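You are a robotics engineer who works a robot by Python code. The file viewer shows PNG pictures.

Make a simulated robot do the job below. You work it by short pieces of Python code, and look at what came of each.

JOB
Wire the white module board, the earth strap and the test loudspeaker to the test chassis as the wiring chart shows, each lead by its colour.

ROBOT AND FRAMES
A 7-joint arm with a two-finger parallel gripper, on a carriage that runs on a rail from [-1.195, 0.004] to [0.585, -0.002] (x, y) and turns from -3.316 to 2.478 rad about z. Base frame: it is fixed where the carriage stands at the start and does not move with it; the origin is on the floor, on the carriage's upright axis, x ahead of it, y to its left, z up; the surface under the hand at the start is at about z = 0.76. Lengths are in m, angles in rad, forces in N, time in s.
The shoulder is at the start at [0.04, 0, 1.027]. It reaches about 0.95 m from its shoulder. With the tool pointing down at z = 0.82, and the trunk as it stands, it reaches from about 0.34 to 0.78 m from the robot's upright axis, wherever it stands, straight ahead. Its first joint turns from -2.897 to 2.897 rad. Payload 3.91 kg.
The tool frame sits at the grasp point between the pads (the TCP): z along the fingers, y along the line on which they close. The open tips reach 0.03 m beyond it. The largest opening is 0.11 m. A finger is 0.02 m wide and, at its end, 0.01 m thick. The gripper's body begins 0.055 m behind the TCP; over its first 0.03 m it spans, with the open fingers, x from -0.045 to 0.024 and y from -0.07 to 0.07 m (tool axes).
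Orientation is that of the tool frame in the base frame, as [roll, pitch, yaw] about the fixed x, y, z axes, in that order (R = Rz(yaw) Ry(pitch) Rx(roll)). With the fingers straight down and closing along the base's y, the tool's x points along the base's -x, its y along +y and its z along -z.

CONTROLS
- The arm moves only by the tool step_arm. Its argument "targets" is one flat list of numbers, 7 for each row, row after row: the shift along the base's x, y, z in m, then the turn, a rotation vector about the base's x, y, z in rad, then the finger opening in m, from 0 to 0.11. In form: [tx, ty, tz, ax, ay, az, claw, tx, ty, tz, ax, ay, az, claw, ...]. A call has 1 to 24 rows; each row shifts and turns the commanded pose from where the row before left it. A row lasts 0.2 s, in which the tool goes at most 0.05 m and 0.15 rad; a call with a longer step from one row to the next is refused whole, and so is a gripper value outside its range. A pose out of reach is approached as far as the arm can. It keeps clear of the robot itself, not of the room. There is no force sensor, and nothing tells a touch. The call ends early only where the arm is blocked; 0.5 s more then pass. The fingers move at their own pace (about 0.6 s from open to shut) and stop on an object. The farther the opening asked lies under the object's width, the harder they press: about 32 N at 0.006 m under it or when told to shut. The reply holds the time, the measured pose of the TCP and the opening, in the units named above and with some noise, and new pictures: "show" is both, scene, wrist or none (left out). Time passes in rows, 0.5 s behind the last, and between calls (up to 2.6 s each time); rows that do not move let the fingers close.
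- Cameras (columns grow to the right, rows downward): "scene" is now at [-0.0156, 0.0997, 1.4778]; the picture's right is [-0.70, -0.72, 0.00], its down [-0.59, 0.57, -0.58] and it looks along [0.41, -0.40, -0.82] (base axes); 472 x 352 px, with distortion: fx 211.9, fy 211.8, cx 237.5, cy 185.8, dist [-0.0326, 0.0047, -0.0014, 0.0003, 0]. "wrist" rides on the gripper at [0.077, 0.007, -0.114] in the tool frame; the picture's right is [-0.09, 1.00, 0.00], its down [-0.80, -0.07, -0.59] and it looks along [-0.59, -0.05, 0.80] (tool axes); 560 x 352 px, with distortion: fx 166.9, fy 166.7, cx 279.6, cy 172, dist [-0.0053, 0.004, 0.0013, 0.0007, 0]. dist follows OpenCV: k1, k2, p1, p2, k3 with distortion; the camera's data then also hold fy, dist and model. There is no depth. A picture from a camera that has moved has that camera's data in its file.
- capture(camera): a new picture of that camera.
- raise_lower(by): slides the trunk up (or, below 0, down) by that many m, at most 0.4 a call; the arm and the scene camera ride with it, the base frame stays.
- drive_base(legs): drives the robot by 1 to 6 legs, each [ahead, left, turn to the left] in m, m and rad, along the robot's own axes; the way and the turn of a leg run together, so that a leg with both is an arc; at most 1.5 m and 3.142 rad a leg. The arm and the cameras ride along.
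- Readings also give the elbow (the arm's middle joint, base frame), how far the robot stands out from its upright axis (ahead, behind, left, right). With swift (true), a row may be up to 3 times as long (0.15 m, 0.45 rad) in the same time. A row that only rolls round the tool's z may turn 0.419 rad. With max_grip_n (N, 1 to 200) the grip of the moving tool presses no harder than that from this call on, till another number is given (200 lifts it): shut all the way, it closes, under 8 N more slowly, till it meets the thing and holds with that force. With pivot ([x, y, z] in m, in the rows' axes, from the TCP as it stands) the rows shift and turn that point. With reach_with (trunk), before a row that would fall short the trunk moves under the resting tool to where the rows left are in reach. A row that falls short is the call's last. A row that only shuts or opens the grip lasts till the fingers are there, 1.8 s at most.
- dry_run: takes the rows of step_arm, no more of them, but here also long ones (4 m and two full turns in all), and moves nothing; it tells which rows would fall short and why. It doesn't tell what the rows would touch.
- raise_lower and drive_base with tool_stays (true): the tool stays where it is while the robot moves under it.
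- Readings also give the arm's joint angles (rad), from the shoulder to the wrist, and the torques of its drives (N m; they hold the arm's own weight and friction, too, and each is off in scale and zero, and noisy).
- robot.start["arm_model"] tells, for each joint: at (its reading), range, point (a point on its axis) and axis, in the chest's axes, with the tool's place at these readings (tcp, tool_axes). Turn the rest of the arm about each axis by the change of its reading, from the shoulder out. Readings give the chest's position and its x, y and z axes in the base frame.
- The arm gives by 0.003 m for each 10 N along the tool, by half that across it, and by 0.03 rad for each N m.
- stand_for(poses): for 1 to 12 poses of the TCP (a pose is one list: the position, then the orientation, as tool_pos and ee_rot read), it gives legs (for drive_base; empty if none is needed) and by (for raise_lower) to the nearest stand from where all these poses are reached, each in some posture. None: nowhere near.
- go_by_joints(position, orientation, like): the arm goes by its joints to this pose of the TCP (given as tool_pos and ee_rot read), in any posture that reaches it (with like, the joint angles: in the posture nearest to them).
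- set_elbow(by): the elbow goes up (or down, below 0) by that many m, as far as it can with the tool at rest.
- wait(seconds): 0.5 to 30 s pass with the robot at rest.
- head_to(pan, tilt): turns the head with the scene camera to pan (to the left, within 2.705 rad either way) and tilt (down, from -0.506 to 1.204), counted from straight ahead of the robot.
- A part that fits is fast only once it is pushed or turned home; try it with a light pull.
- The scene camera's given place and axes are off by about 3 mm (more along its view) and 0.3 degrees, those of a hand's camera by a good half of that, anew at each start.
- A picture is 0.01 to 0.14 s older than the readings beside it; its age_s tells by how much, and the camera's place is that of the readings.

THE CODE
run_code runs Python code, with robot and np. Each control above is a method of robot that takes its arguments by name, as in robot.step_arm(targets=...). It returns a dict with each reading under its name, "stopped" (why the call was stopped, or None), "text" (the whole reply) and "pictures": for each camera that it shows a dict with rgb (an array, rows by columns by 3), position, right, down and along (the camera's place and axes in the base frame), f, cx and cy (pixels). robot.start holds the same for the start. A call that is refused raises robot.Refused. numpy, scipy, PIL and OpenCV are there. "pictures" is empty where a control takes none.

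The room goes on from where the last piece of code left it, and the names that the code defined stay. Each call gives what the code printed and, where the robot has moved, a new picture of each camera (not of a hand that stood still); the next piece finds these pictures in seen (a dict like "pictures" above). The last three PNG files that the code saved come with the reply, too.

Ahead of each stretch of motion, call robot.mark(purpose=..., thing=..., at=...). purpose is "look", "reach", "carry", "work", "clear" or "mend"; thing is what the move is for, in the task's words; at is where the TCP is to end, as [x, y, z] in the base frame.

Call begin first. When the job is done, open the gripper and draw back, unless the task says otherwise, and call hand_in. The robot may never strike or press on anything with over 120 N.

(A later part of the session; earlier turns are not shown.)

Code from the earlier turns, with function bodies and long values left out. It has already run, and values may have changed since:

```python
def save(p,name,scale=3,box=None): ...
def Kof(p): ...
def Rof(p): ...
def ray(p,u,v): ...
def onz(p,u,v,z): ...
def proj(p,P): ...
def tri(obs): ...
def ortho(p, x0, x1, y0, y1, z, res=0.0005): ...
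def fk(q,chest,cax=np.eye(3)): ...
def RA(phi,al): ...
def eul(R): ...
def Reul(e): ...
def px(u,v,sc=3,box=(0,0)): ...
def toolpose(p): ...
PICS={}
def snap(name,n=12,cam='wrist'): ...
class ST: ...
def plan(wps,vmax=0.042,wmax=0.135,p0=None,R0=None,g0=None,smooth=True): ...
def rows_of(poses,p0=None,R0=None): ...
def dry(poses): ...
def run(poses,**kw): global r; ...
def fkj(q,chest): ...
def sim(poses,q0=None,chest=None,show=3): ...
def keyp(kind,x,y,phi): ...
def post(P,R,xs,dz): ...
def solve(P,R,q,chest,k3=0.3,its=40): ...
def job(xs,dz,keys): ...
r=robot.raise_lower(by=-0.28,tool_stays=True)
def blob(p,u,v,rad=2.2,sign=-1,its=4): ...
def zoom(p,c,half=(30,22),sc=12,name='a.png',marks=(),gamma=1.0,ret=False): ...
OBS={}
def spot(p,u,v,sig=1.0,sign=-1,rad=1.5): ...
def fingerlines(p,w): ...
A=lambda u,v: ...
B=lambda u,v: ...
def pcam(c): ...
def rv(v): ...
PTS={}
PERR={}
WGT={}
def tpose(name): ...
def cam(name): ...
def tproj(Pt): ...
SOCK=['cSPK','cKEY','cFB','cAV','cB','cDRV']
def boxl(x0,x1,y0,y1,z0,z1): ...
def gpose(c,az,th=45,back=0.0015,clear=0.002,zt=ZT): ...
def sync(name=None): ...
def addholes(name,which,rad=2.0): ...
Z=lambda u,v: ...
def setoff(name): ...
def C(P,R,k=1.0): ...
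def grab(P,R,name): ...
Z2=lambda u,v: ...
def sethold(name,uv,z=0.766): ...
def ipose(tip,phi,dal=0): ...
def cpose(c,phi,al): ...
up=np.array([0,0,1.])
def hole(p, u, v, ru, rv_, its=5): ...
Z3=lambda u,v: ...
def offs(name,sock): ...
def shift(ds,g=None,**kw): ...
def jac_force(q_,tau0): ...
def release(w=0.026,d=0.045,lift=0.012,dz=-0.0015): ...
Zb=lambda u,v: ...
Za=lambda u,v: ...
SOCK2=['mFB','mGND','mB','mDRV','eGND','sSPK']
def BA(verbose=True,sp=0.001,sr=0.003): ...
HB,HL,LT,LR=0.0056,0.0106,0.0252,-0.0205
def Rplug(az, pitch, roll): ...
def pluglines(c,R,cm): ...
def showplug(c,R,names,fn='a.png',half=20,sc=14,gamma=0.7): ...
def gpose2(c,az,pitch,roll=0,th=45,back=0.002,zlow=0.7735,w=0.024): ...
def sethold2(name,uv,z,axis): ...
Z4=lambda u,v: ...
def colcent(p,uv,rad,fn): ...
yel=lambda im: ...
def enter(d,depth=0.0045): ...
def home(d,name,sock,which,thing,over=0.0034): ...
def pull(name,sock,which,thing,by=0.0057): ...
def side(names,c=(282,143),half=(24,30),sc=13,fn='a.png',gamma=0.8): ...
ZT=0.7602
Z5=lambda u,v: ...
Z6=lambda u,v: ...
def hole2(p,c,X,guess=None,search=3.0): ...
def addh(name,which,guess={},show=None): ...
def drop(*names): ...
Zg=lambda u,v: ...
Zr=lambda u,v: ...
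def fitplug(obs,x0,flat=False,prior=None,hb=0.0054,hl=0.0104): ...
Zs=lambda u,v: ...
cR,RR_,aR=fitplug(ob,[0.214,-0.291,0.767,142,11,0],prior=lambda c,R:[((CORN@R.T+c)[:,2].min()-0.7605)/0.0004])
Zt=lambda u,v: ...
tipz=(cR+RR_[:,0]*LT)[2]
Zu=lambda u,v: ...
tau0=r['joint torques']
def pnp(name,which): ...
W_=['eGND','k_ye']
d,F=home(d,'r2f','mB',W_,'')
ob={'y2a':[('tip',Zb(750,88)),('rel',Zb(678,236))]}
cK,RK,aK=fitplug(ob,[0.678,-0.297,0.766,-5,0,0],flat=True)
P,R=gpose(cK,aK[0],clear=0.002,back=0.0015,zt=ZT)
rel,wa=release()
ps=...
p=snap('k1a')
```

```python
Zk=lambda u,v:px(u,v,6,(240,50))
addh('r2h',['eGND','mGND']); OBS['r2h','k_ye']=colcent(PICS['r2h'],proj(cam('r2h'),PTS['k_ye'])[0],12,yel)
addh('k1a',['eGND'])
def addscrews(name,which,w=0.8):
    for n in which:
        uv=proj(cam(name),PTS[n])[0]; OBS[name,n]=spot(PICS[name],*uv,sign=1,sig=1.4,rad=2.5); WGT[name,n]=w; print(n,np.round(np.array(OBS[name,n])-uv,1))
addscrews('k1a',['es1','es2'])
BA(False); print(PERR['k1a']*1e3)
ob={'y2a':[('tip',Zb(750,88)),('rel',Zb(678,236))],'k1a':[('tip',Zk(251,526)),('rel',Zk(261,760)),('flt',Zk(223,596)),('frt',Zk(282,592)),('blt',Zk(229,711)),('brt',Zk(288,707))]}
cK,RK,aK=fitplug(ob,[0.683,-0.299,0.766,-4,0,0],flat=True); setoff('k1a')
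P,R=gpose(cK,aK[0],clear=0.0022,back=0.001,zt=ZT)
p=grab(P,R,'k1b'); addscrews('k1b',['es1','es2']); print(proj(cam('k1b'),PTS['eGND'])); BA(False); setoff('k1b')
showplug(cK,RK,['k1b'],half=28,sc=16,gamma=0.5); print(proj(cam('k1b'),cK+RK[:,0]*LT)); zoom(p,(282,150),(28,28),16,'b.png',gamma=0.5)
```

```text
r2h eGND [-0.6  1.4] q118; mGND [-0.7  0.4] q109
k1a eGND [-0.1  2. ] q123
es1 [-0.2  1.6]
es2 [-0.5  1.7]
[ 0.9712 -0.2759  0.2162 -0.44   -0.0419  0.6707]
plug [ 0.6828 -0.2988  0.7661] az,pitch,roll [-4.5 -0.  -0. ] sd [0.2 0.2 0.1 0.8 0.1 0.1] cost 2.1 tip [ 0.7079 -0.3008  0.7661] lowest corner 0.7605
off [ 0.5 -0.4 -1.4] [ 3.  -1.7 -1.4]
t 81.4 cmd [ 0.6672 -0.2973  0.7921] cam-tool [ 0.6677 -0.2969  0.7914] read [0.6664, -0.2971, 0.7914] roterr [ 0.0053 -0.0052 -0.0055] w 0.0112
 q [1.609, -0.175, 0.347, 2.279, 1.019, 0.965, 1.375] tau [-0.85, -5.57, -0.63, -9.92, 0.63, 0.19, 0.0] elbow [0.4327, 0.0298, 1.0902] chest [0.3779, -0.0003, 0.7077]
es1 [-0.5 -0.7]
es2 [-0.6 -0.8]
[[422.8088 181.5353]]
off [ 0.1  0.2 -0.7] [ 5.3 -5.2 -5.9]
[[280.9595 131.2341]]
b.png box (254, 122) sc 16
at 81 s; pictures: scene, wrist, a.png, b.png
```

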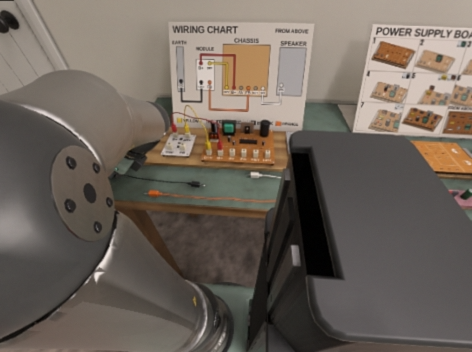

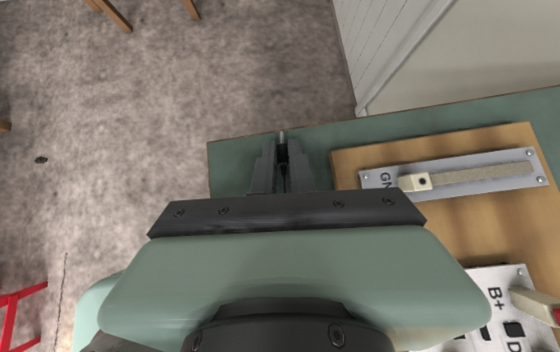

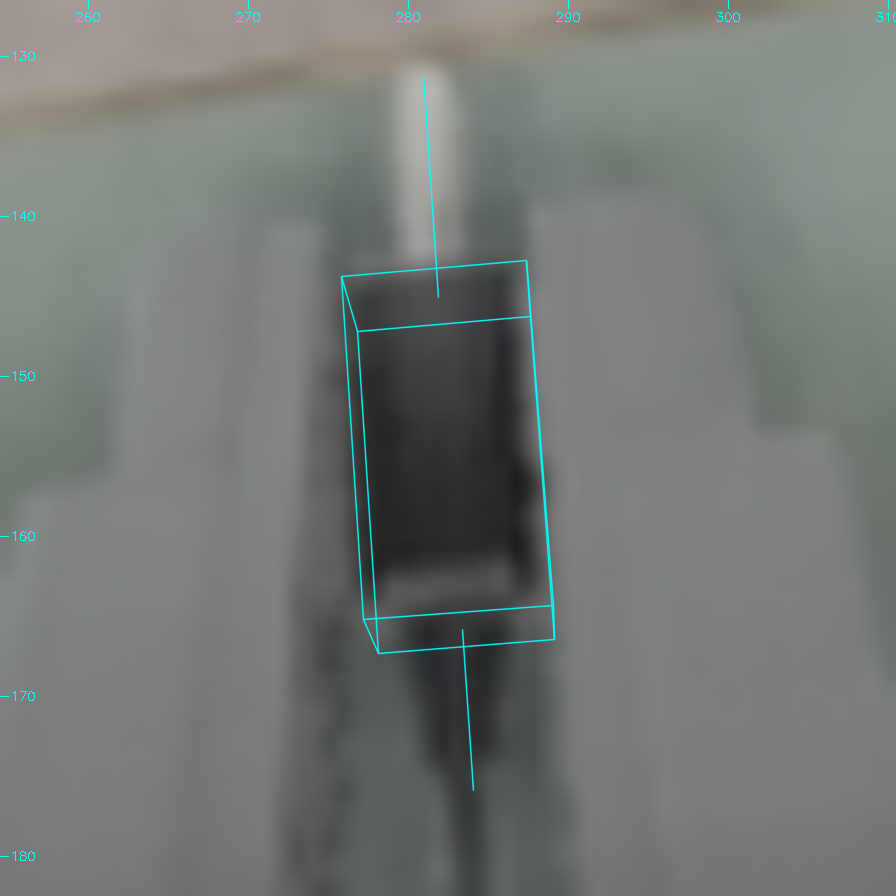

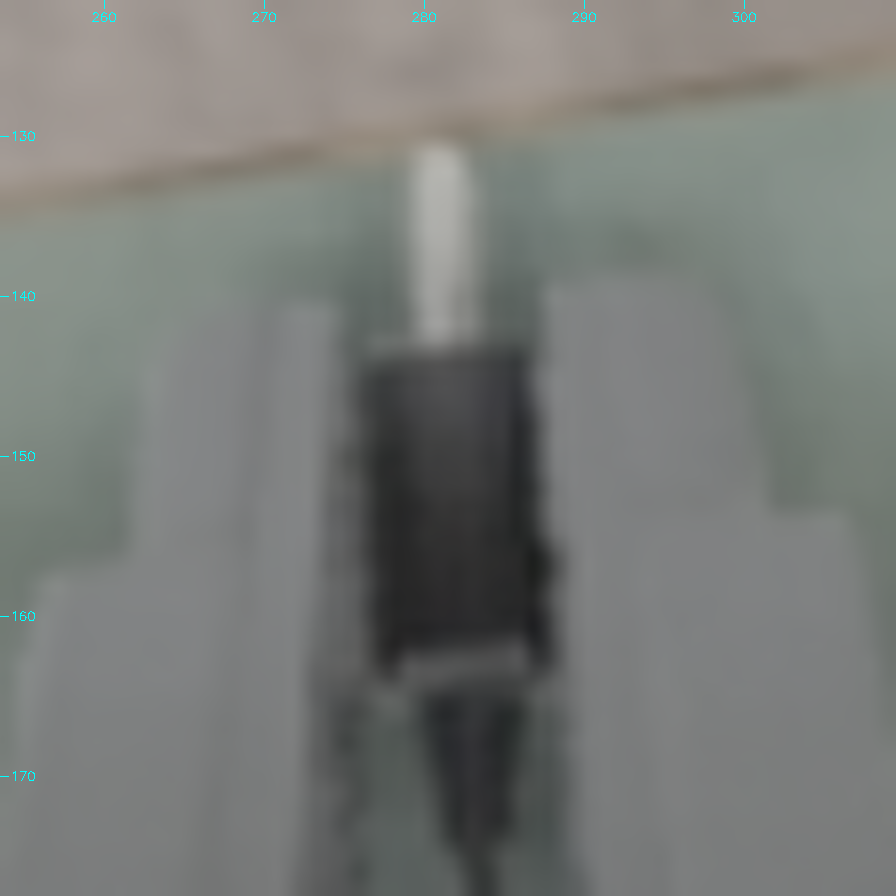

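```python
addh('k1b',['eGND']); BA(False); sethold('k1b',(280.9,130.8),PTS['t_blk'][2])
S=PTS['eGND']
wps=[(*cpose([0.681,-0.302,0.79],-4,36),0),(*cpose([0.672,-0.322,0.82],10,-8),0),(*cpose([0.650,-0.372,0.835],34,-40),0),(*ipose(S+0.007*up,40),0)]
ps=plan(wps,vmax=0.022,wmax=0.12); sim(ps,show=6); dry(ps)
robot.mark(purpose="carry",thing="black lead to earth strap GND",at=list(map(float,ipose(S-0.0145*up,40)[0])))
run(ps); p=snap('k1c'); zoom(p,(260,125),(110,70),6,'a.png',gamma=0.8)
```

```text
k1b eGND [-0.4  0. ] q141
hold {'tip': array([0.011 , 0.0004, 0.0473]), 'ax': array([0.7048, 0.    , 0.7094]), 'uv': array([280.9, 130.8]), 'th': np.float64(45.186422287725854)}
0 [ 1.58 -0.19  0.37  2.17  0.81  1.    1.6 ] dq 0.22 wrist [ 0.54 -0.29  0.98] elb [0.43 0.03 1.09]
6 [ 1.3   0.04  0.45  1.74 -0.04  1.37  2.16] dq 0.12 wrist [ 0.69 -0.31  1.05] elb [ 0.45 -0.04  1.09]
12 [ 1.02  0.18  0.39  1.67 -0.63  1.58  2.07] dq 0.09 wrist [ 0.77 -0.29  1.02] elb [ 0.48 -0.08  1.08]
14 [ 0.98  0.18  0.34  1.74 -0.82  1.5   1.98] dq 0.09 wrist [ 0.77 -0.29  0.99] elb [ 0.49 -0.08  1.08]
dry 15 every row is in reach
t 85.0 cmd [ 0.6585 -0.3799  0.8474] cam-tool [ 0.6601 -0.3795  0.8474] read [0.6575, -0.3797, 0.8463] roterr [-0.     -0.0002 -0.0008] w 0.0111
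 q [1.318, 0.215, 0.738, 1.749, -0.881, 1.553, 2.033] tau [-0.39, -11.55, 1.99, -10.11, -0.31, 0.35, 0.01] elbow [0.4715, -0.1005, 1.0767] chest [0.3791, 0.0008, 0.7094]
a.png box (150, 55) sc 6
at 86 s; pictures: scene, wrist, a.png
```

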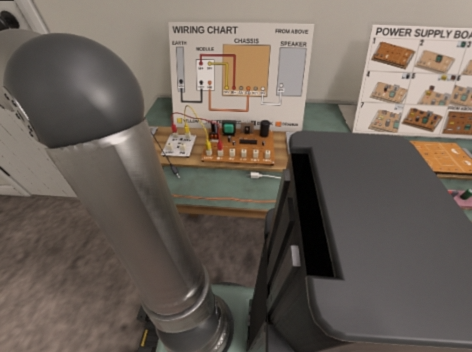

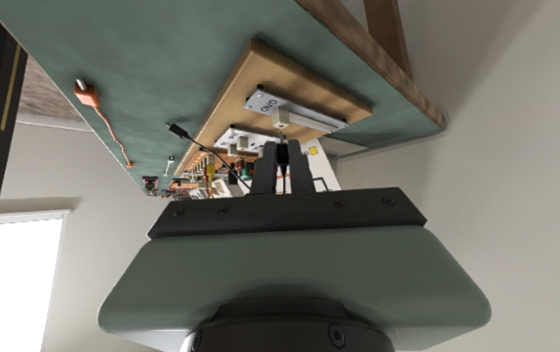

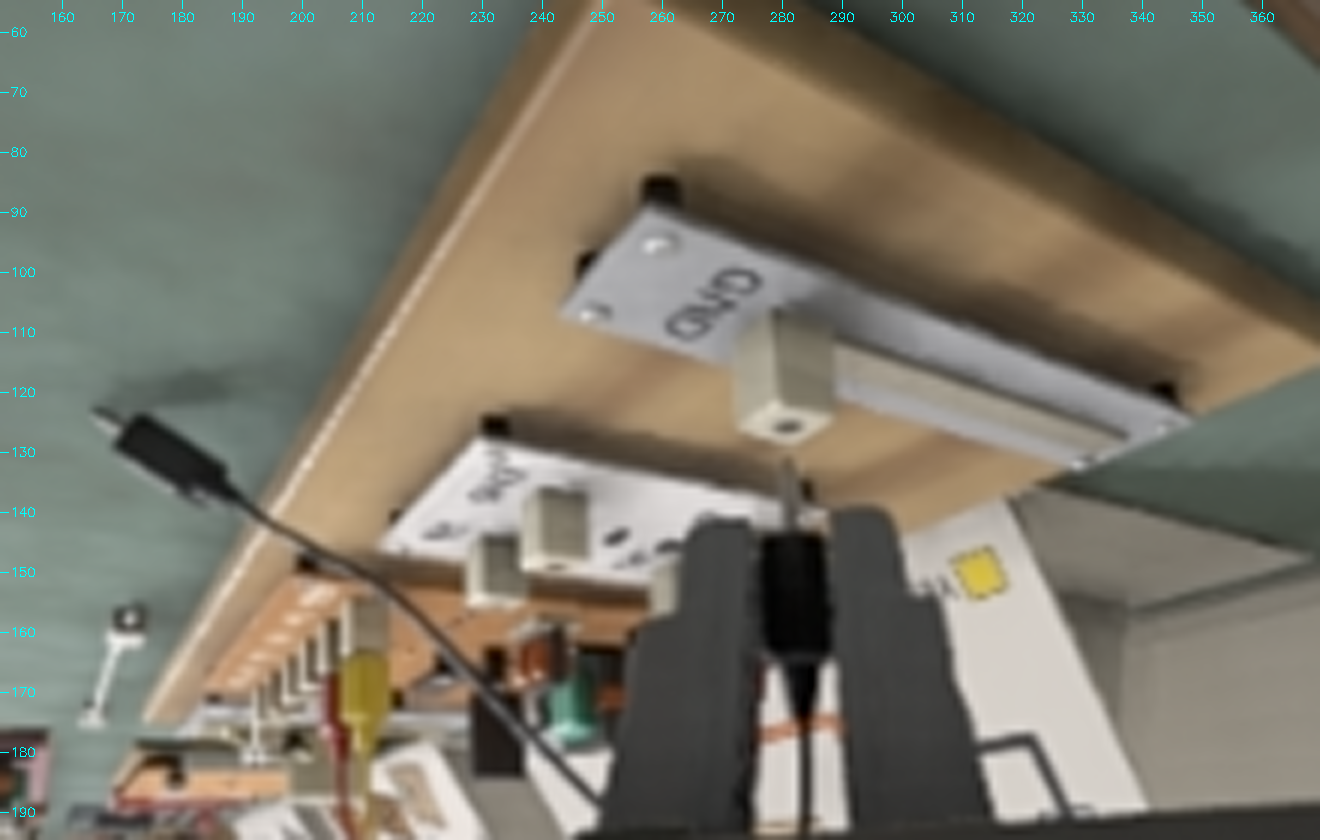

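```python
Zl=lambda u,v:px(u,v,6,(150,55))
addh('k1c',['eGND'],show='b.png'); OBS['k1c','mGND']=Zl(557,566); WGT['k1c','mGND']=0.5
OBS['k1c','k_ye']=colcent(PICS['k1c'],Zl(978,573),8,yel); addscrews('k1c',['es1','es2'],1.0)
OBS['k1c','k_b2']=Zl(1028,741)
zoom(PICS['k1c'],(84,88),(20,20),12,'c.png'); print(proj(cam('k1c'),PTS['t_or']))
BA(False); print(PERR['k1c']*1e3); sethold('k1b',(280.9,130.8),PTS['t_blk'][2]); d=offs('k1c','eGND'); setoff('k1c'); side(['k1b','k1c'],gamma=0.6)
```

```text
k1c eGND [ 0.6 -0.6] q84
es1 [ 0.2 -0.7]
es2 [ 0.3 -2.3]
c.png box (64, 68) sc 12
[[74.8304 77.1563]]
[-0.3043  0.3677  0.5508 -0.3893  0.3237  0.2173]
hold {'tip': array([0.0111, 0.0004, 0.0472]), 'ax': array([0.7048, 0.    , 0.7094]), 'uv': array([280.9, 130.8]), 'th': np.float64(45.18436310754231)}
tip-socket mm [1.3 1.4 6.3] along view -1.9 lateral -0.24 axis [ 0.003   0.0013 -1.    ]
off [ 1.2  1.2 -0.7] [ 1.3 -3.  -1. ]
at 86 s; pictures: b.png, c.png, a.png
```

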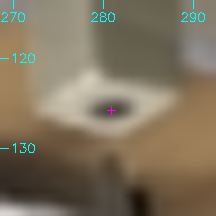

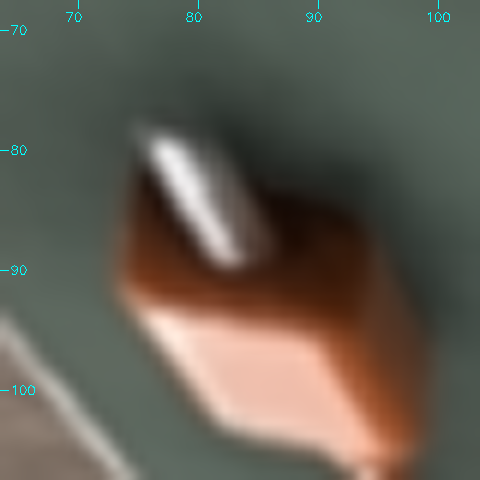

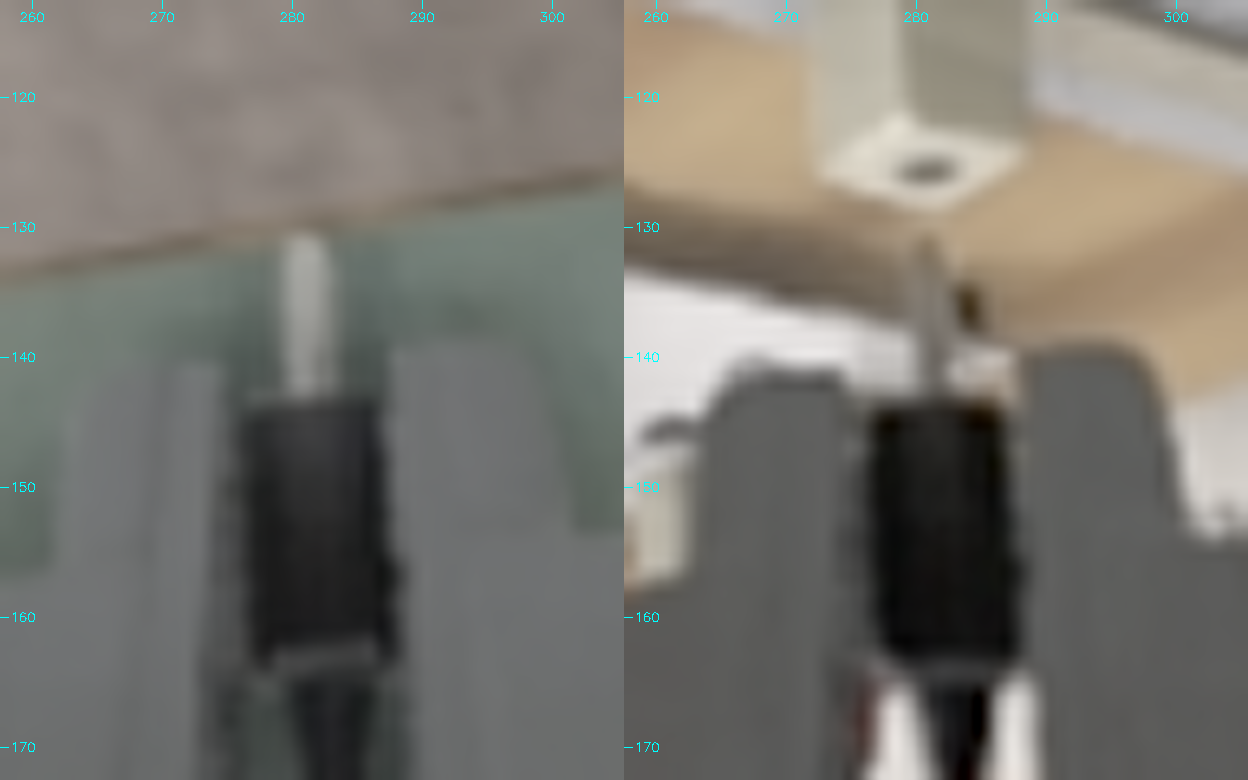

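```python
del OBS['k1c','es2']; OBS['k1c','t_or']=(76,78); WGT['k1c','t_or']=0.8
BA(False); print(PTS['t_or']); d=offs('k1c','eGND'); tau0=r['joint torques']
robot.mark(purpose="work",thing="press black plug into earth strap GND",at=list(map(float,ipose(PTS['eGND']-0.0145*up,40)[0])))
def pnp(name,which):
    addh(name,[n for n in which if n in SOCK+SOCK2])
    if 'k_ye' in which: OBS[name,'k_ye']=colcent(PICS[name],proj(cam(name),PTS['k_ye'])[0],max(6,2.6/np.linalg.norm(PTS['k_ye']-cam(name)['position'])),yel)
    addscrews(name,[n for n in which if n[:2] in('es','ss','sc')])
    BA(False)
W_=['k_ye','es1']
enter(d,0.0045); p=snap('k1d'); pnp('k1d',W_); d=offs('k1d','eGND'); print('F',jac_force(r,tau0)); setoff('k1d'); side(['k1c','k1d'],gamma=0.6)
```

```text
[ 0.5744 -0.2399  0.7658]
tip-socket mm [1.3  1.4  6.26] along view -1.89 lateral -0.24 axis [ 0.003   0.0017 -1.    ]
t 87.1 cmd [ 0.6572 -0.3813  0.8366] cam-tool [ 0.6584 -0.3792  0.835 ] read [0.6562, -0.3804, 0.8352] roterr [-0.0023 -0.0053 -0.0003] w 0.0111
 q [1.314, 0.22, 0.731, 1.772, -0.887, 1.529, 2.054] tau [-0.3, -10.07, 0.74, -8.21, -0.1, 0.76, 0.06] elbow [0.4744, -0.1019, 1.0741] chest [0.3792, 0.0008, 0.7095]
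k1d 
es1 [-1.1 -0.7]
tip-socket mm [ 0.37  0.06 -4.92] along view -0.33 lateral 0.16 axis [ 0.0052 -0.0029 -1.    ]
F [ 2.5488 -1.1187  3.9406]
off [ 1.5  1.5 -1.2] [-2.9 -5.2  0.2]
at 87 s; pictures: scene, wrist, a.png
```

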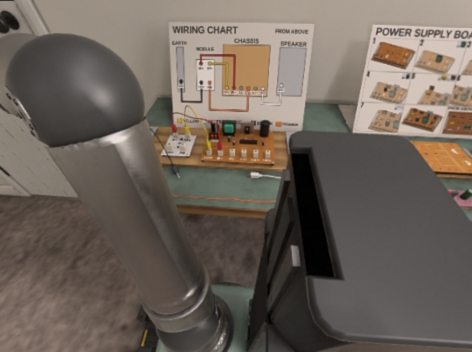

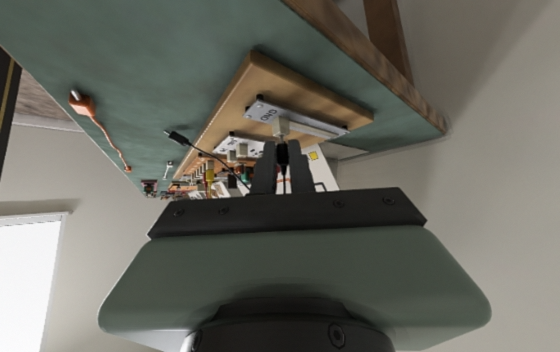

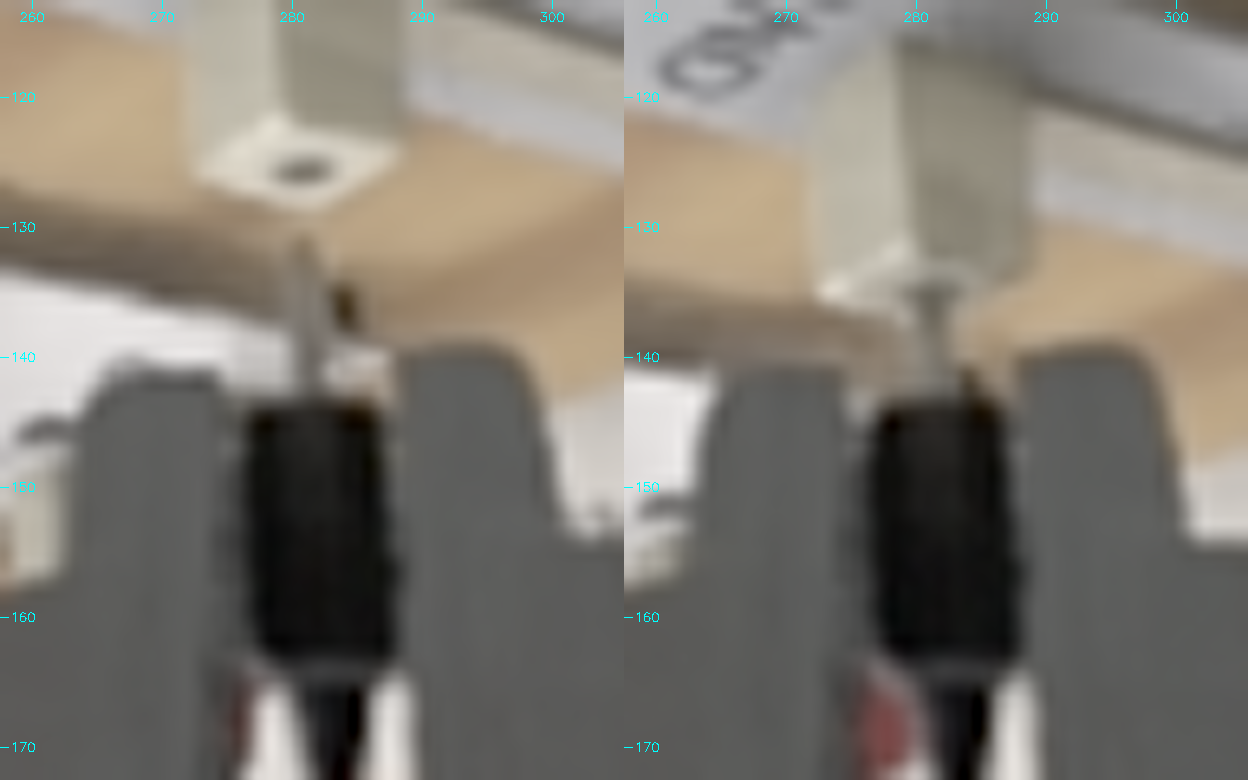

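```python
d,F=home(d,'k1e','eGND',W_,'',over=0.0037)
if d[2]<-0.0134:
    pull('k1f','eGND',W_,'black plug in earth strap GND',by=0.0059); side(['k1e','k1f'],gamma=0.6)
else: side(['k1d','k1e'],gamma=0.6)
```

```text
t 88.3 cmd [ 0.6572 -0.3813  0.8234] cam-tool [ 0.6585 -0.3802  0.8258] read [0.6567, -0.3803, 0.8269] roterr [-0.0096  0.0009  0.0014] w 0.0111
 q [1.337, 0.236, 0.766, 1.791, -0.909, 1.525, 2.087] tau [-0.5, -6.81, 0.69, -4.39, 0.92, -0.01, 0.09] elbow [0.4717, -0.1047, 1.0724] chest [0.3797, -0.0006, 0.7086]
k1e 
es1 [-0.1 -0.1]
tip-socket mm [ -0.04  -0.65 -14.26] along view 0.45 lateral 0.38 axis [-0.0008 -0.0095 -1.    ]
F [ 3.5593 -3.5937 13.0157]
off [1.3 1.1 2.5] [-9.5  0.8  1.5]
t 88.9 cmd [ 0.6572 -0.3813  0.8293] cam-tool [ 0.6586 -0.3799  0.8262] read [0.6566, -0.3806, 0.8272] roterr [ 0.0003 -0.0044  0.0009] w 0.0111
 q [1.34, 0.232, 0.763, 1.787, -0.897, 1.524, 2.075] tau [0.28, -12.56, 1.05, -10.17, -0.42, 1.22, 0.02] elbow [0.4692, -0.1075, 1.0713] chest [0.3799, -0.0009, 0.7082]
k1f 
es1 [-0.8  0.4]
tip-socket mm [  0.51  -0.18 -14.18] along view -0.28 lateral 0.43 axis [ 0.0044 -0.     -1.    ]
F [ 3.0019 -1.0791 -2.0149]
off [ 1.6  1.2 -3.1] [-0.  -4.4  0.8]
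at 89 s; pictures: scene, wrist, a.png
```

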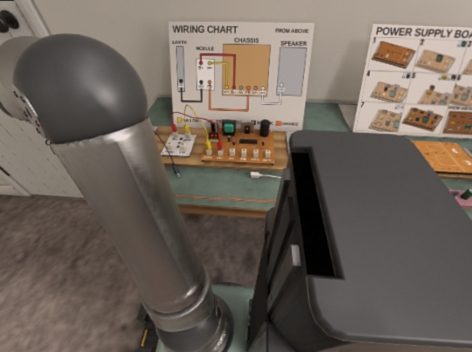

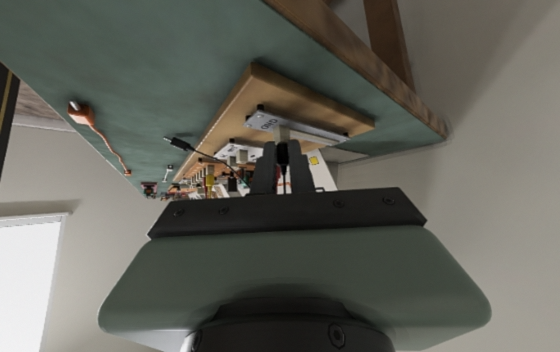

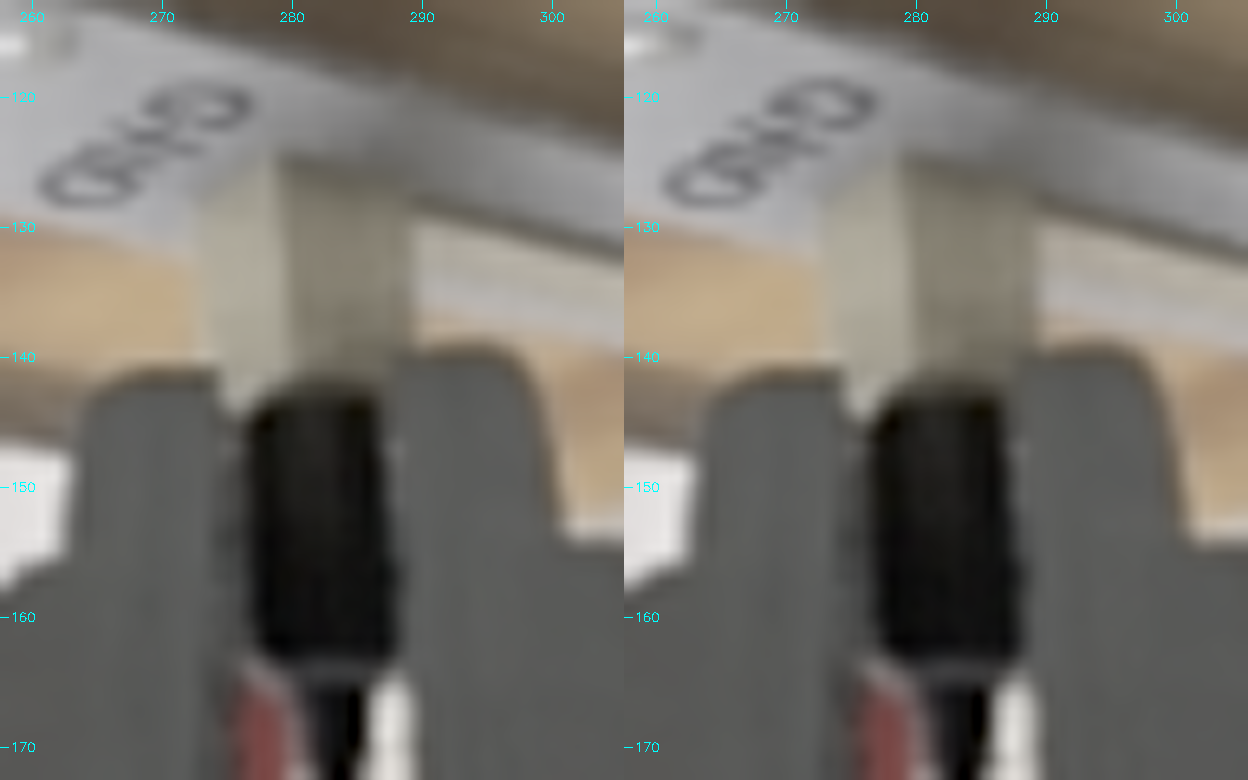

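```python
c=cam('k1f'); tipK=onz(c,163.8,137.3,0.761); print(tipK,[onz(c,189,148.5,z) for z in(0.775,0.785)])
S5=snap('s5',12,'scene'); print(onz(S5,180.5,179,0.761))
drop('k1d','k1e')
rel,wa=release()
ps=rel+plan([wa,([0.625,-0.325,0.905],RA(78,-16),0.026),([0.555,-0.315,0.875],RA(122,12),0.026)],p0=rel[-1][0],g0=0.026)
sim(ps,show=5); dry(ps)
robot.mark(purpose="clear",thing="black plug in earth strap GND",at=list(map(float,wa[0])))
run(ps[:6]); snap('k1g')
robot.mark(purpose="reach",thing="black lead, module-end plug",at=[0.535,-0.305,0.80])
run(ps[6:]); p=snap('k2a')
zoom(PICS['k1g'],(230,110),(100,75),6,'a.png',gamma=0.7); zoom(p,(250,110),(110,85),6,'b.png',gamma=0.7)
```

```text
[ 0.5036 -0.303   0.761 ] [array([ 0.5109, -0.3325,  0.775 ]), array([ 0.5438, -0.3279,  0.785 ])]
[ 0.4934 -0.2976  0.761 ]
0 [ 1.33  0.23  0.74  1.78 -0.89  1.52  2.07] dq 0.02 wrist [ 0.77 -0.29  0.97] elb [ 0.47 -0.1   1.07]
5 [ 1.21  0.07  0.59  1.71 -0.67  1.48  1.71] dq 0.17 wrist [ 0.75 -0.26  1.05] elb [ 0.46 -0.05  1.09]
10 [ 1.18 -0.14  0.22  1.78 -0.14  1.35  0.76] dq 0.17 wrist [ 0.63 -0.28  1.1 ] elb [0.42 0.02 1.09]
15 [ 1.16 -0.06  0.04  1.75 -0.02  1.6   0.  ] dq 0.14 wrist [ 0.58 -0.34  1.09] elb [ 0.43 -0.01  1.09]
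16 [ 1.17 -0.04  0.02  1.75 -0.03  1.64 -0.14] dq 0.14 wrist [ 0.58 -0.35  1.08] elb [ 0.43 -0.02  1.09]
dry 17 every row is in reach
t 90.6 cmd [ 0.6732 -0.3474  0.8873] cam-tool [ 0.6738 -0.347   0.8858] read [0.6718, -0.3468, 0.8865] roterr [ 0.0014  0.0002 -0.0041] w 0.0257
 q [1.381, 0.086, 0.784, 1.707, -0.689, 1.492, 1.737] tau [-1.05, -8.79, 0.78, -10.8, -0.37, 0.28, 0.07] elbow [0.4551, -0.0562, 1.085] chest [0.3798, -0.0007, 0.7085]
t 93.2 cmd [ 0.555 -0.315  0.875] cam-tool [ 0.5538 -0.3149  0.8744] read [0.5539, -0.3145, 0.8733] roterr [ 0.0007  0.002  -0.0049] w 0.0257
 q [1.459, -0.044, 0.304, 1.759, -0.017, 1.632, -0.145] tau [-0.35, -8.66, -0.15, -10.03, 0.04, 0.21, 0.07] elbow [0.4319, -0.0172, 1.0895] chest [0.3798, -0.0007, 0.7085]
a.png box (130, 35) sc 6
b.png box (140, 25) sc 6
at 93 s; pictures: scene, wrist, a.png, b.png
```

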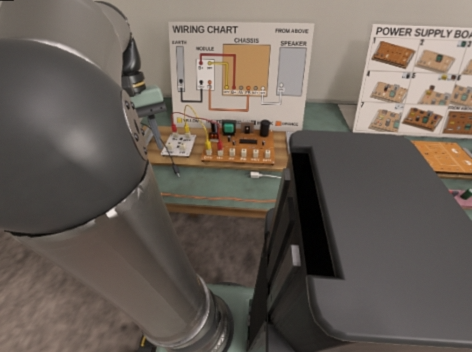

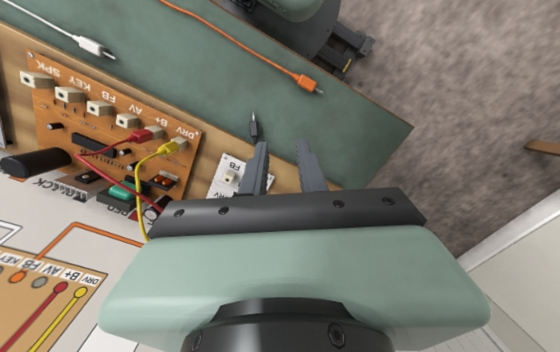

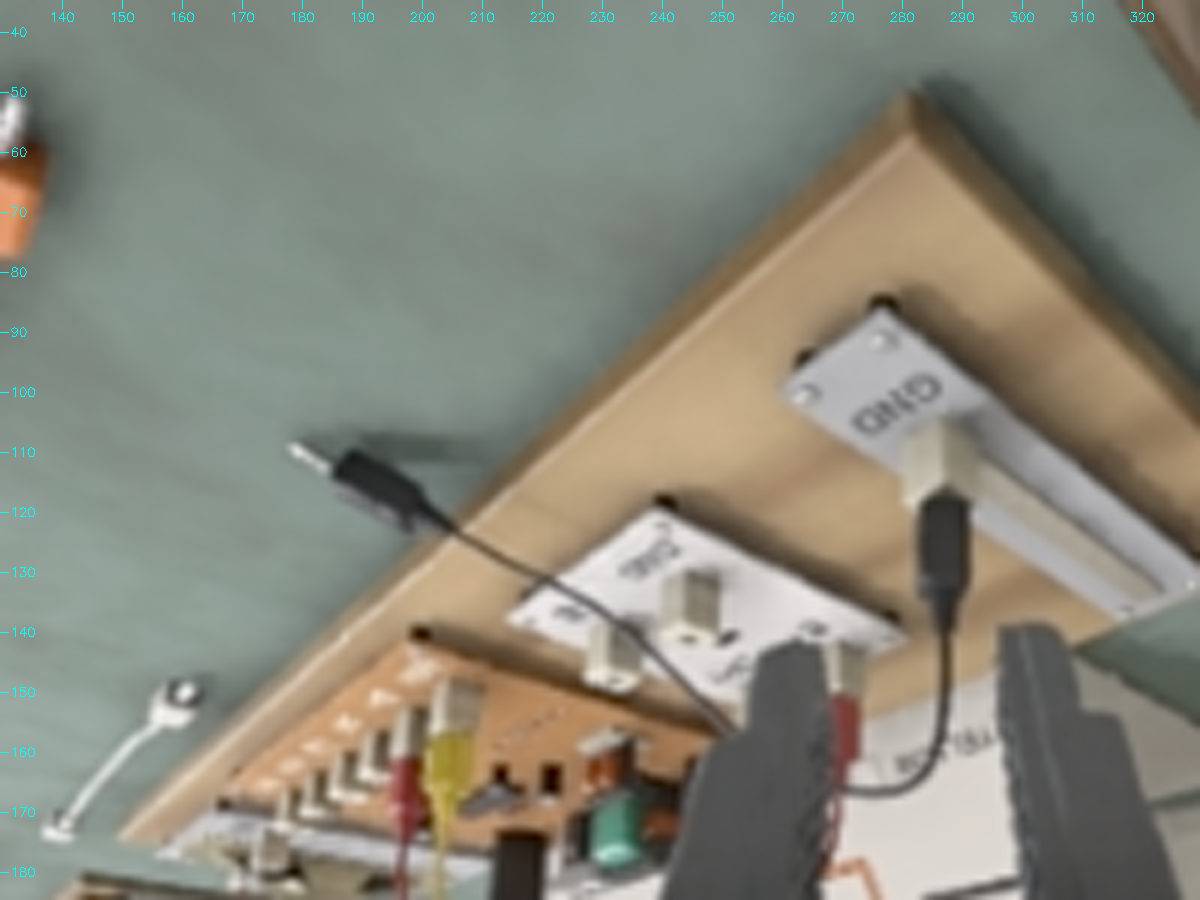

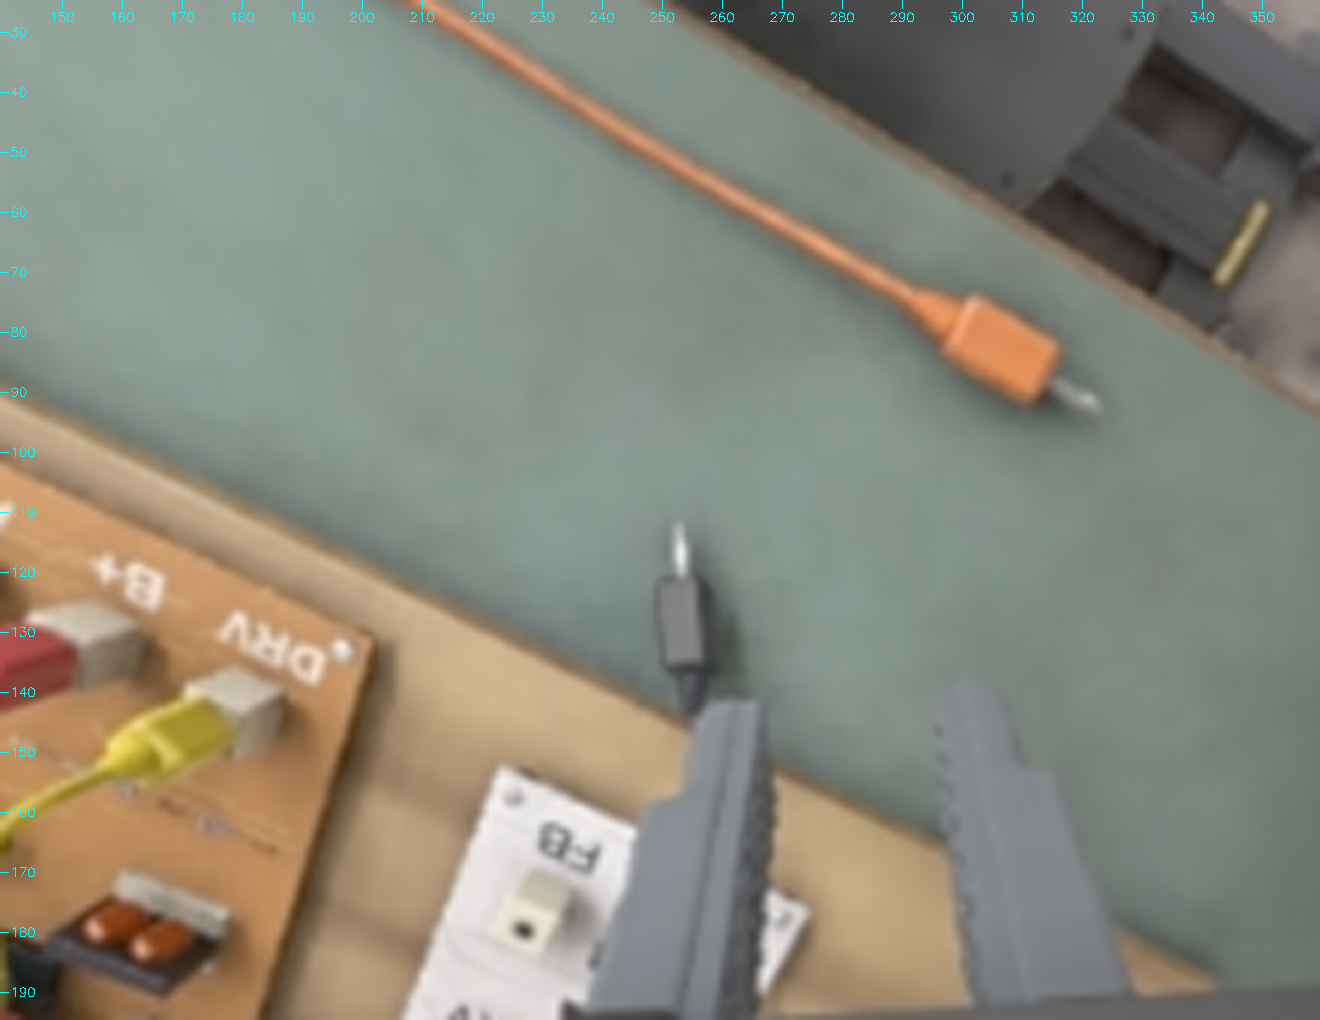

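```python
Zm=lambda u,v:px(u,v,6,(130,35)); Zn=lambda u,v:px(u,v,6,(140,25))
addh('k1g',['mGND','mFB']); addscrews('k1g',['es1']); addh('k2a',['mFB','cAV','cFB','cKEY','cSPK']); addscrews('k2a',['screw'])
OBS['k2a','t_or']=Zn(1101,408); WGT['k2a','t_or']=0.6
BA(False)
ob={'k2a':[('tip',Zn(679,522)),('rel',Zn(695,716)),('flt',Zn(655,577)),('frt',Zn(700,574)),('blt',Zn(661,670)),('brt',Zn(707,668))],'k1g':[('tip',Zm(290,446)),('rel',Zm(452,530))]}
cK,RK,aK=fitplug(ob,[0.52,-0.32,0.772,122,25,0]); showplug(cK,RK,['k2a','k1g'],half=26,sc=14,gamma=0.5)
```

```text
k1g mGND [0. 0.] q73; mFB [-0.1  0. ] q29
es1 [ 0.6 -2.3]
k2a mFB [-1.   0.4] q143; cAV [-1.1  0.2] q151; cFB [-1.2  0.2] q158; cKEY [-1.2  0.2] q159; cSPK [-1.4  0. ] q161
screw [-0.9 -0.1]
big k1g es1 [-0.3652  1.6933]
plug [ 0.5149 -0.3214  0.772 ] az,pitch,roll [122.9  26.2  -1. ] sd [0.4 0.4 0.9 1.1 1.5 5.4] cost 2.1 tip [ 0.5026 -0.3024  0.7608] lowest corner 0.7622
at 93 s; pictures: a.png
```

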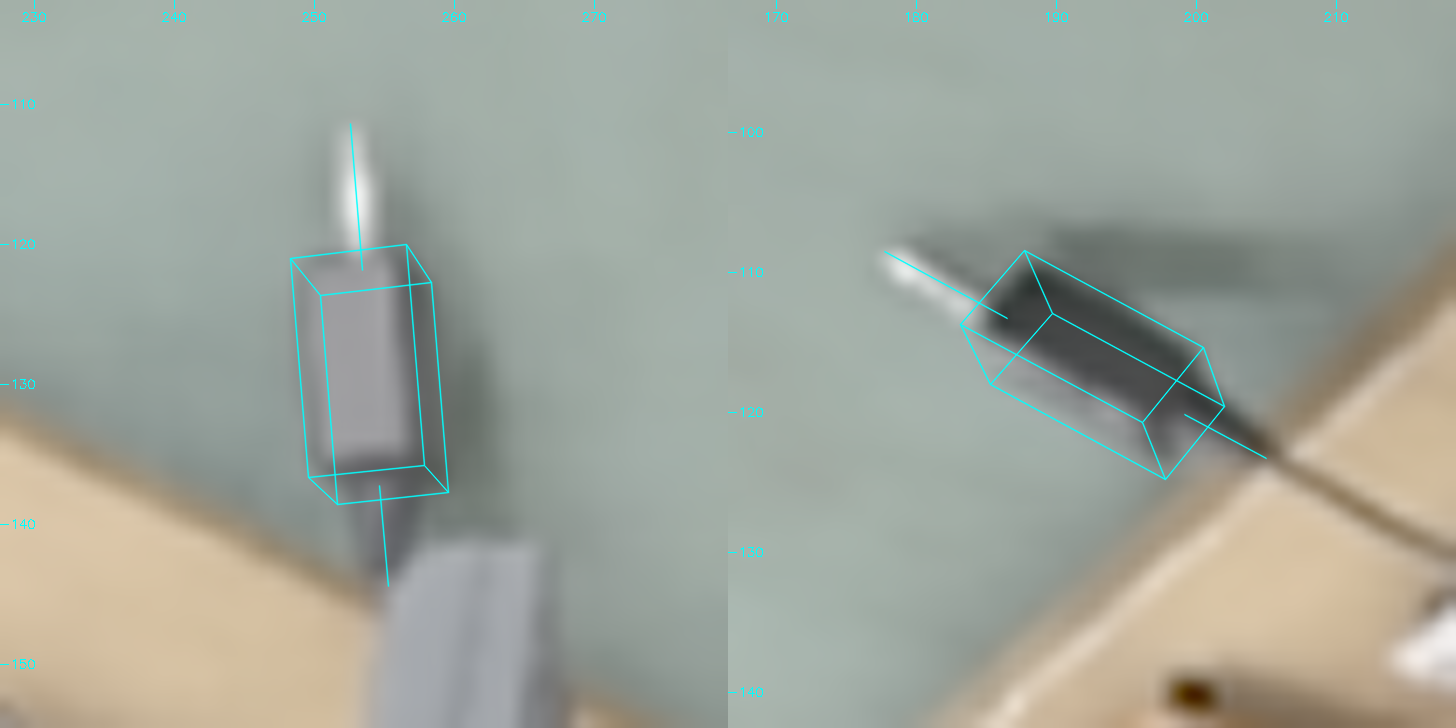

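```python
del OBS['k1g','es1']
S6=snap('s6',16,'scene')
zoom(S6,(195,135),(45,45),11,'a.png',gamma=0.9); zoom(PICS['k2a'],(140,190),(75,70),7,'b.png'); zoom(PICS['r1a'],(470,50),(90,50),6,'c.png')
```

```text
a.png box (150, 90) sc 11
b.png box (65, 120) sc 7
c.png box (380, 0) sc 6
at 93 s; pictures: a.png, b.png, c.png
```

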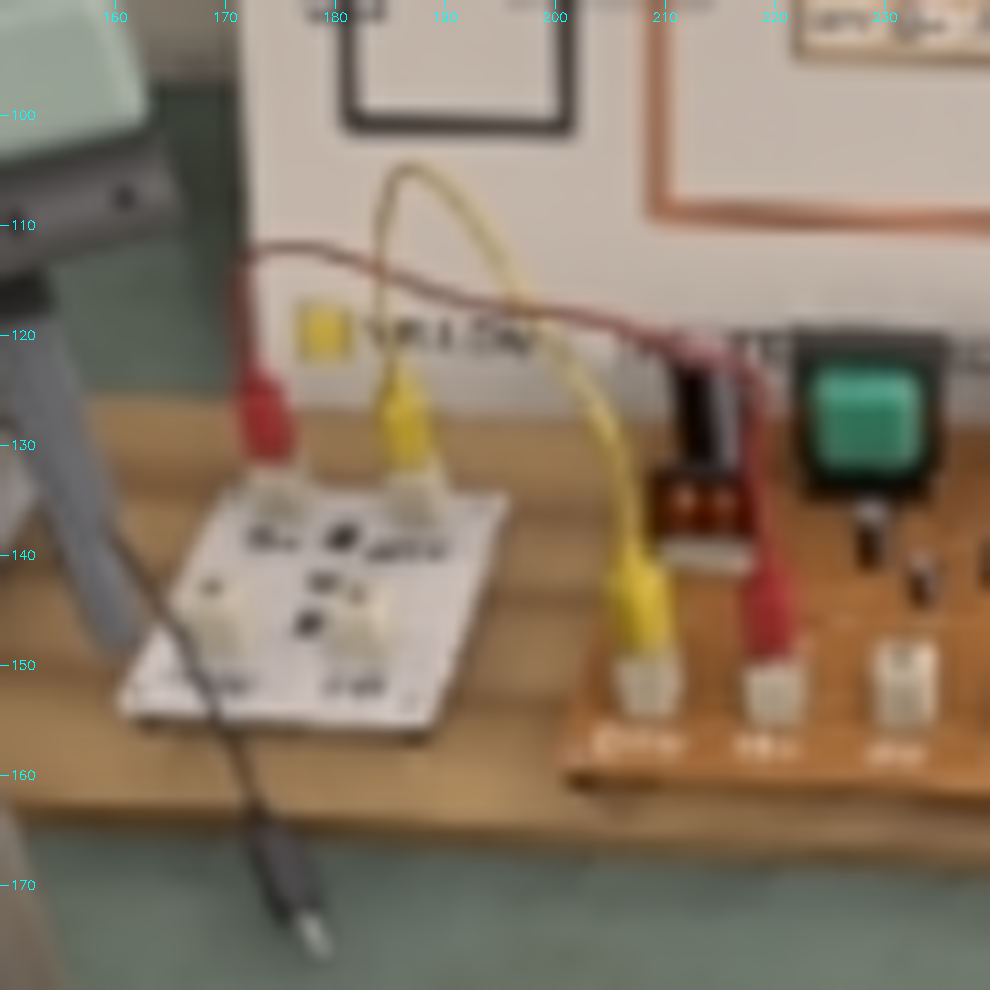

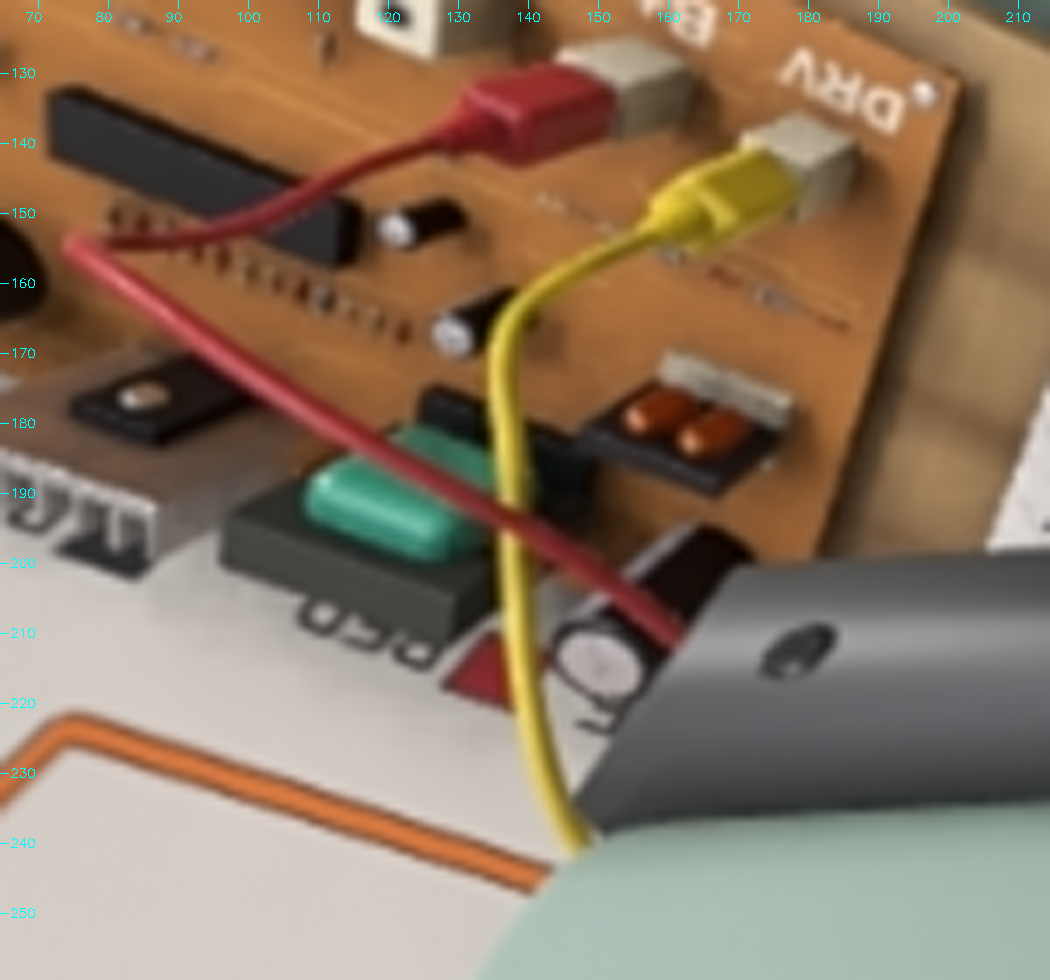

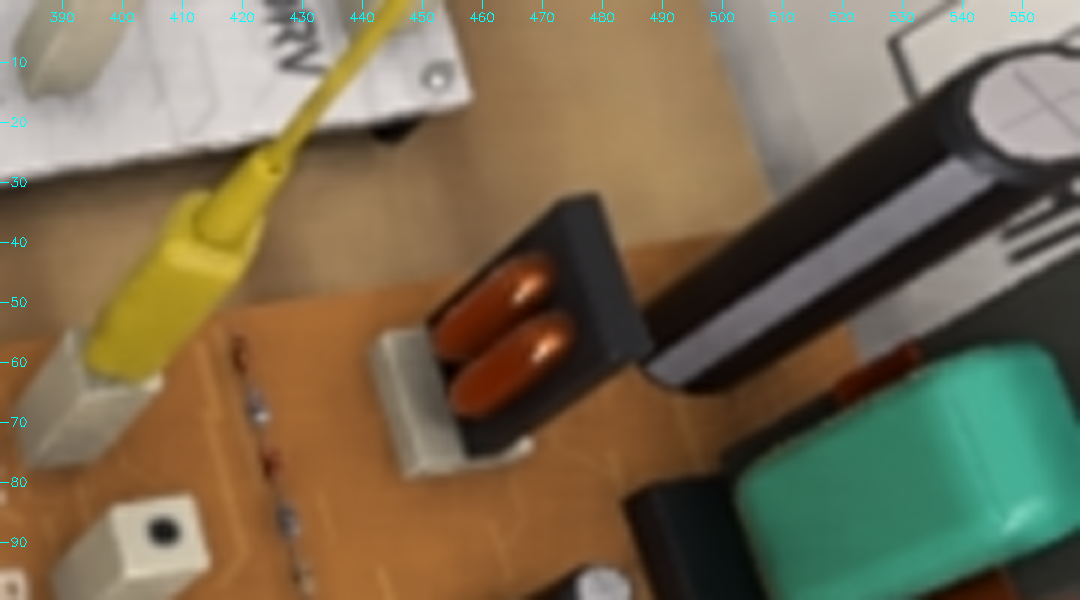

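```python
Sx=lambda u,v:np.array(px(u,v,11,(150,90))); Kx=lambda u,v:np.array(px(u,v,7,(65,120)))
bias=np.mean([Sx(903,655)-proj(S6,PTS['cAV'])[0],Sx(212,588)-proj(S6,PTS['mGND'])[0],Sx(357,592)-proj(S6,PTS['mFB'])[0]],0); print(bias)
def dense(l,n=30): l=np.array(l); return np.vstack([a+(b-a)*t for a,b in zip(l[:-1],l[1:]) for t in np.linspace(0,1,n)])
def match(lk,ls):
    c=cam('k2a'); D=dense(ls)-bias; out=[]
    for uv in lk:
        d=ray(c,*uv); ts=np.linspace(0.08,0.3,220); X=c['position']+ts[:,None]*d; pr=proj(S6,X)
        dist=np.linalg.norm(pr[:,None]-D[None],axis=2).min(1); k=np.argmin(dist); out.append(X[k]); print(np.round(X[k],3),round(dist[k],1))
    return np.array(out)
YW=match([Kx(*a) for a in [(640,232),(520,305),(498,370),(510,520),(520,700),(545,790),(585,850)]],[Sx(*a) for a in [(630,540),(612,440),(555,340),(490,235),(440,178),(405,167)]])
RW=match([Kx(*a) for a in [(420,145),(240,228),(70,243),(250,382),(510,520),(675,640)]],[Sx(*a) for a in [(768,560),(762,400),(740,360),(600,320),(450,300),(330,250),(260,250)]])
P,R=gpose2(cK,122.9,26.2,roll=0,zlow=0.766,back=-0.003); print(P,R.T@(cK-P))
print('yellow in tool',np.round((YW-P)@R,3)); print('red in tool',np.round((RW-P)@R,3))
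```

```text
[ 1.9215 -0.9284]
[ 0.434 -0.378  0.832] 0.1
[ 0.435 -0.38   0.856] 0.1
[ 0.44  -0.384  0.866] 0.1
[ 0.452 -0.396  0.877] 0.1
[ 0.464 -0.41   0.889] 0.1
[ 0.472 -0.417  0.894] 0.1
[ 0.478 -0.425  0.894] 0.1
[ 0.401 -0.38   0.831] 0.2
[ 0.401 -0.385  0.857] 0.1
[ 0.428 -0.357  0.903] 0.1
[ 0.432 -0.378  0.889] 0.0
[ 0.46  -0.382  0.89 ] 0.0
[ 0.474 -0.407  0.876] 0.0
[ 0.5179 -0.3261  0.7976] [-0.003  -0.      0.0261]
yellow in tool [[ 0.013 -0.098 -0.032]
 [ 0.018 -0.099 -0.056]
 [ 0.016 -0.096 -0.067]
 [ 0.004 -0.094 -0.082]
 [-0.01  -0.09  -0.1  ]
 [-0.017 -0.088 -0.108]
 [-0.027 -0.087 -0.111]]
red in tool [[ 0.028 -0.127 -0.025]
 [ 0.032 -0.13  -0.052]
 [ 0.056 -0.092 -0.092]
 [ 0.033 -0.1   -0.086]
 [ 0.015 -0.079 -0.092]
 [-0.016 -0.081 -0.088]]
at 93 s; pictures: none, as the robot has not moved
```

```python
setoff('k2a')
ps=plan([(*C(P-0.012*R[:,2]+[0,0,0.016],R),0.022)],vmax=0.025); run(ps); p=snap('k2b')
addh('k2b',['cAV','cFB','cKEY','cSPK']); addscrews('k2b',['screw']); BA(False); setoff('k2b')
showplug(cK,RK,['k2b'],half=30,sc=14,gamma=0.5)
```

```text
off [-0.5  0.8 -0.9] [ 1.5  1.9 -3.9]
t 94.2 cmd [ 0.5205 -0.3301  0.8258] cam-tool [ 0.5205 -0.3306  0.825 ] read [0.5195, -0.3297, 0.8253] roterr [ 0.002  -0.0006 -0.0069] w 0.0217
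 q [1.478, 0.04, 0.258, 1.826, -0.079, 1.597, -0.213] tau [-0.88, -10.16, 0.53, -9.82, 0.05, 0.39, 0.04] elbow [0.4329, -0.0546, 1.0861] chest [0.3798, -0.0007, 0.7085]
k2b cAV [0.5 1.3] q156; cFB [0.5 1.3] q160; cKEY [0.8 1.5] q157; cSPK [0.8 1.6] q154
screw [0.2 1. ]
off [-0.5  0.2 -0.8] [ 2.2 -0.7 -7.9]
at 94 s; pictures: scene, wrist, a.png
```

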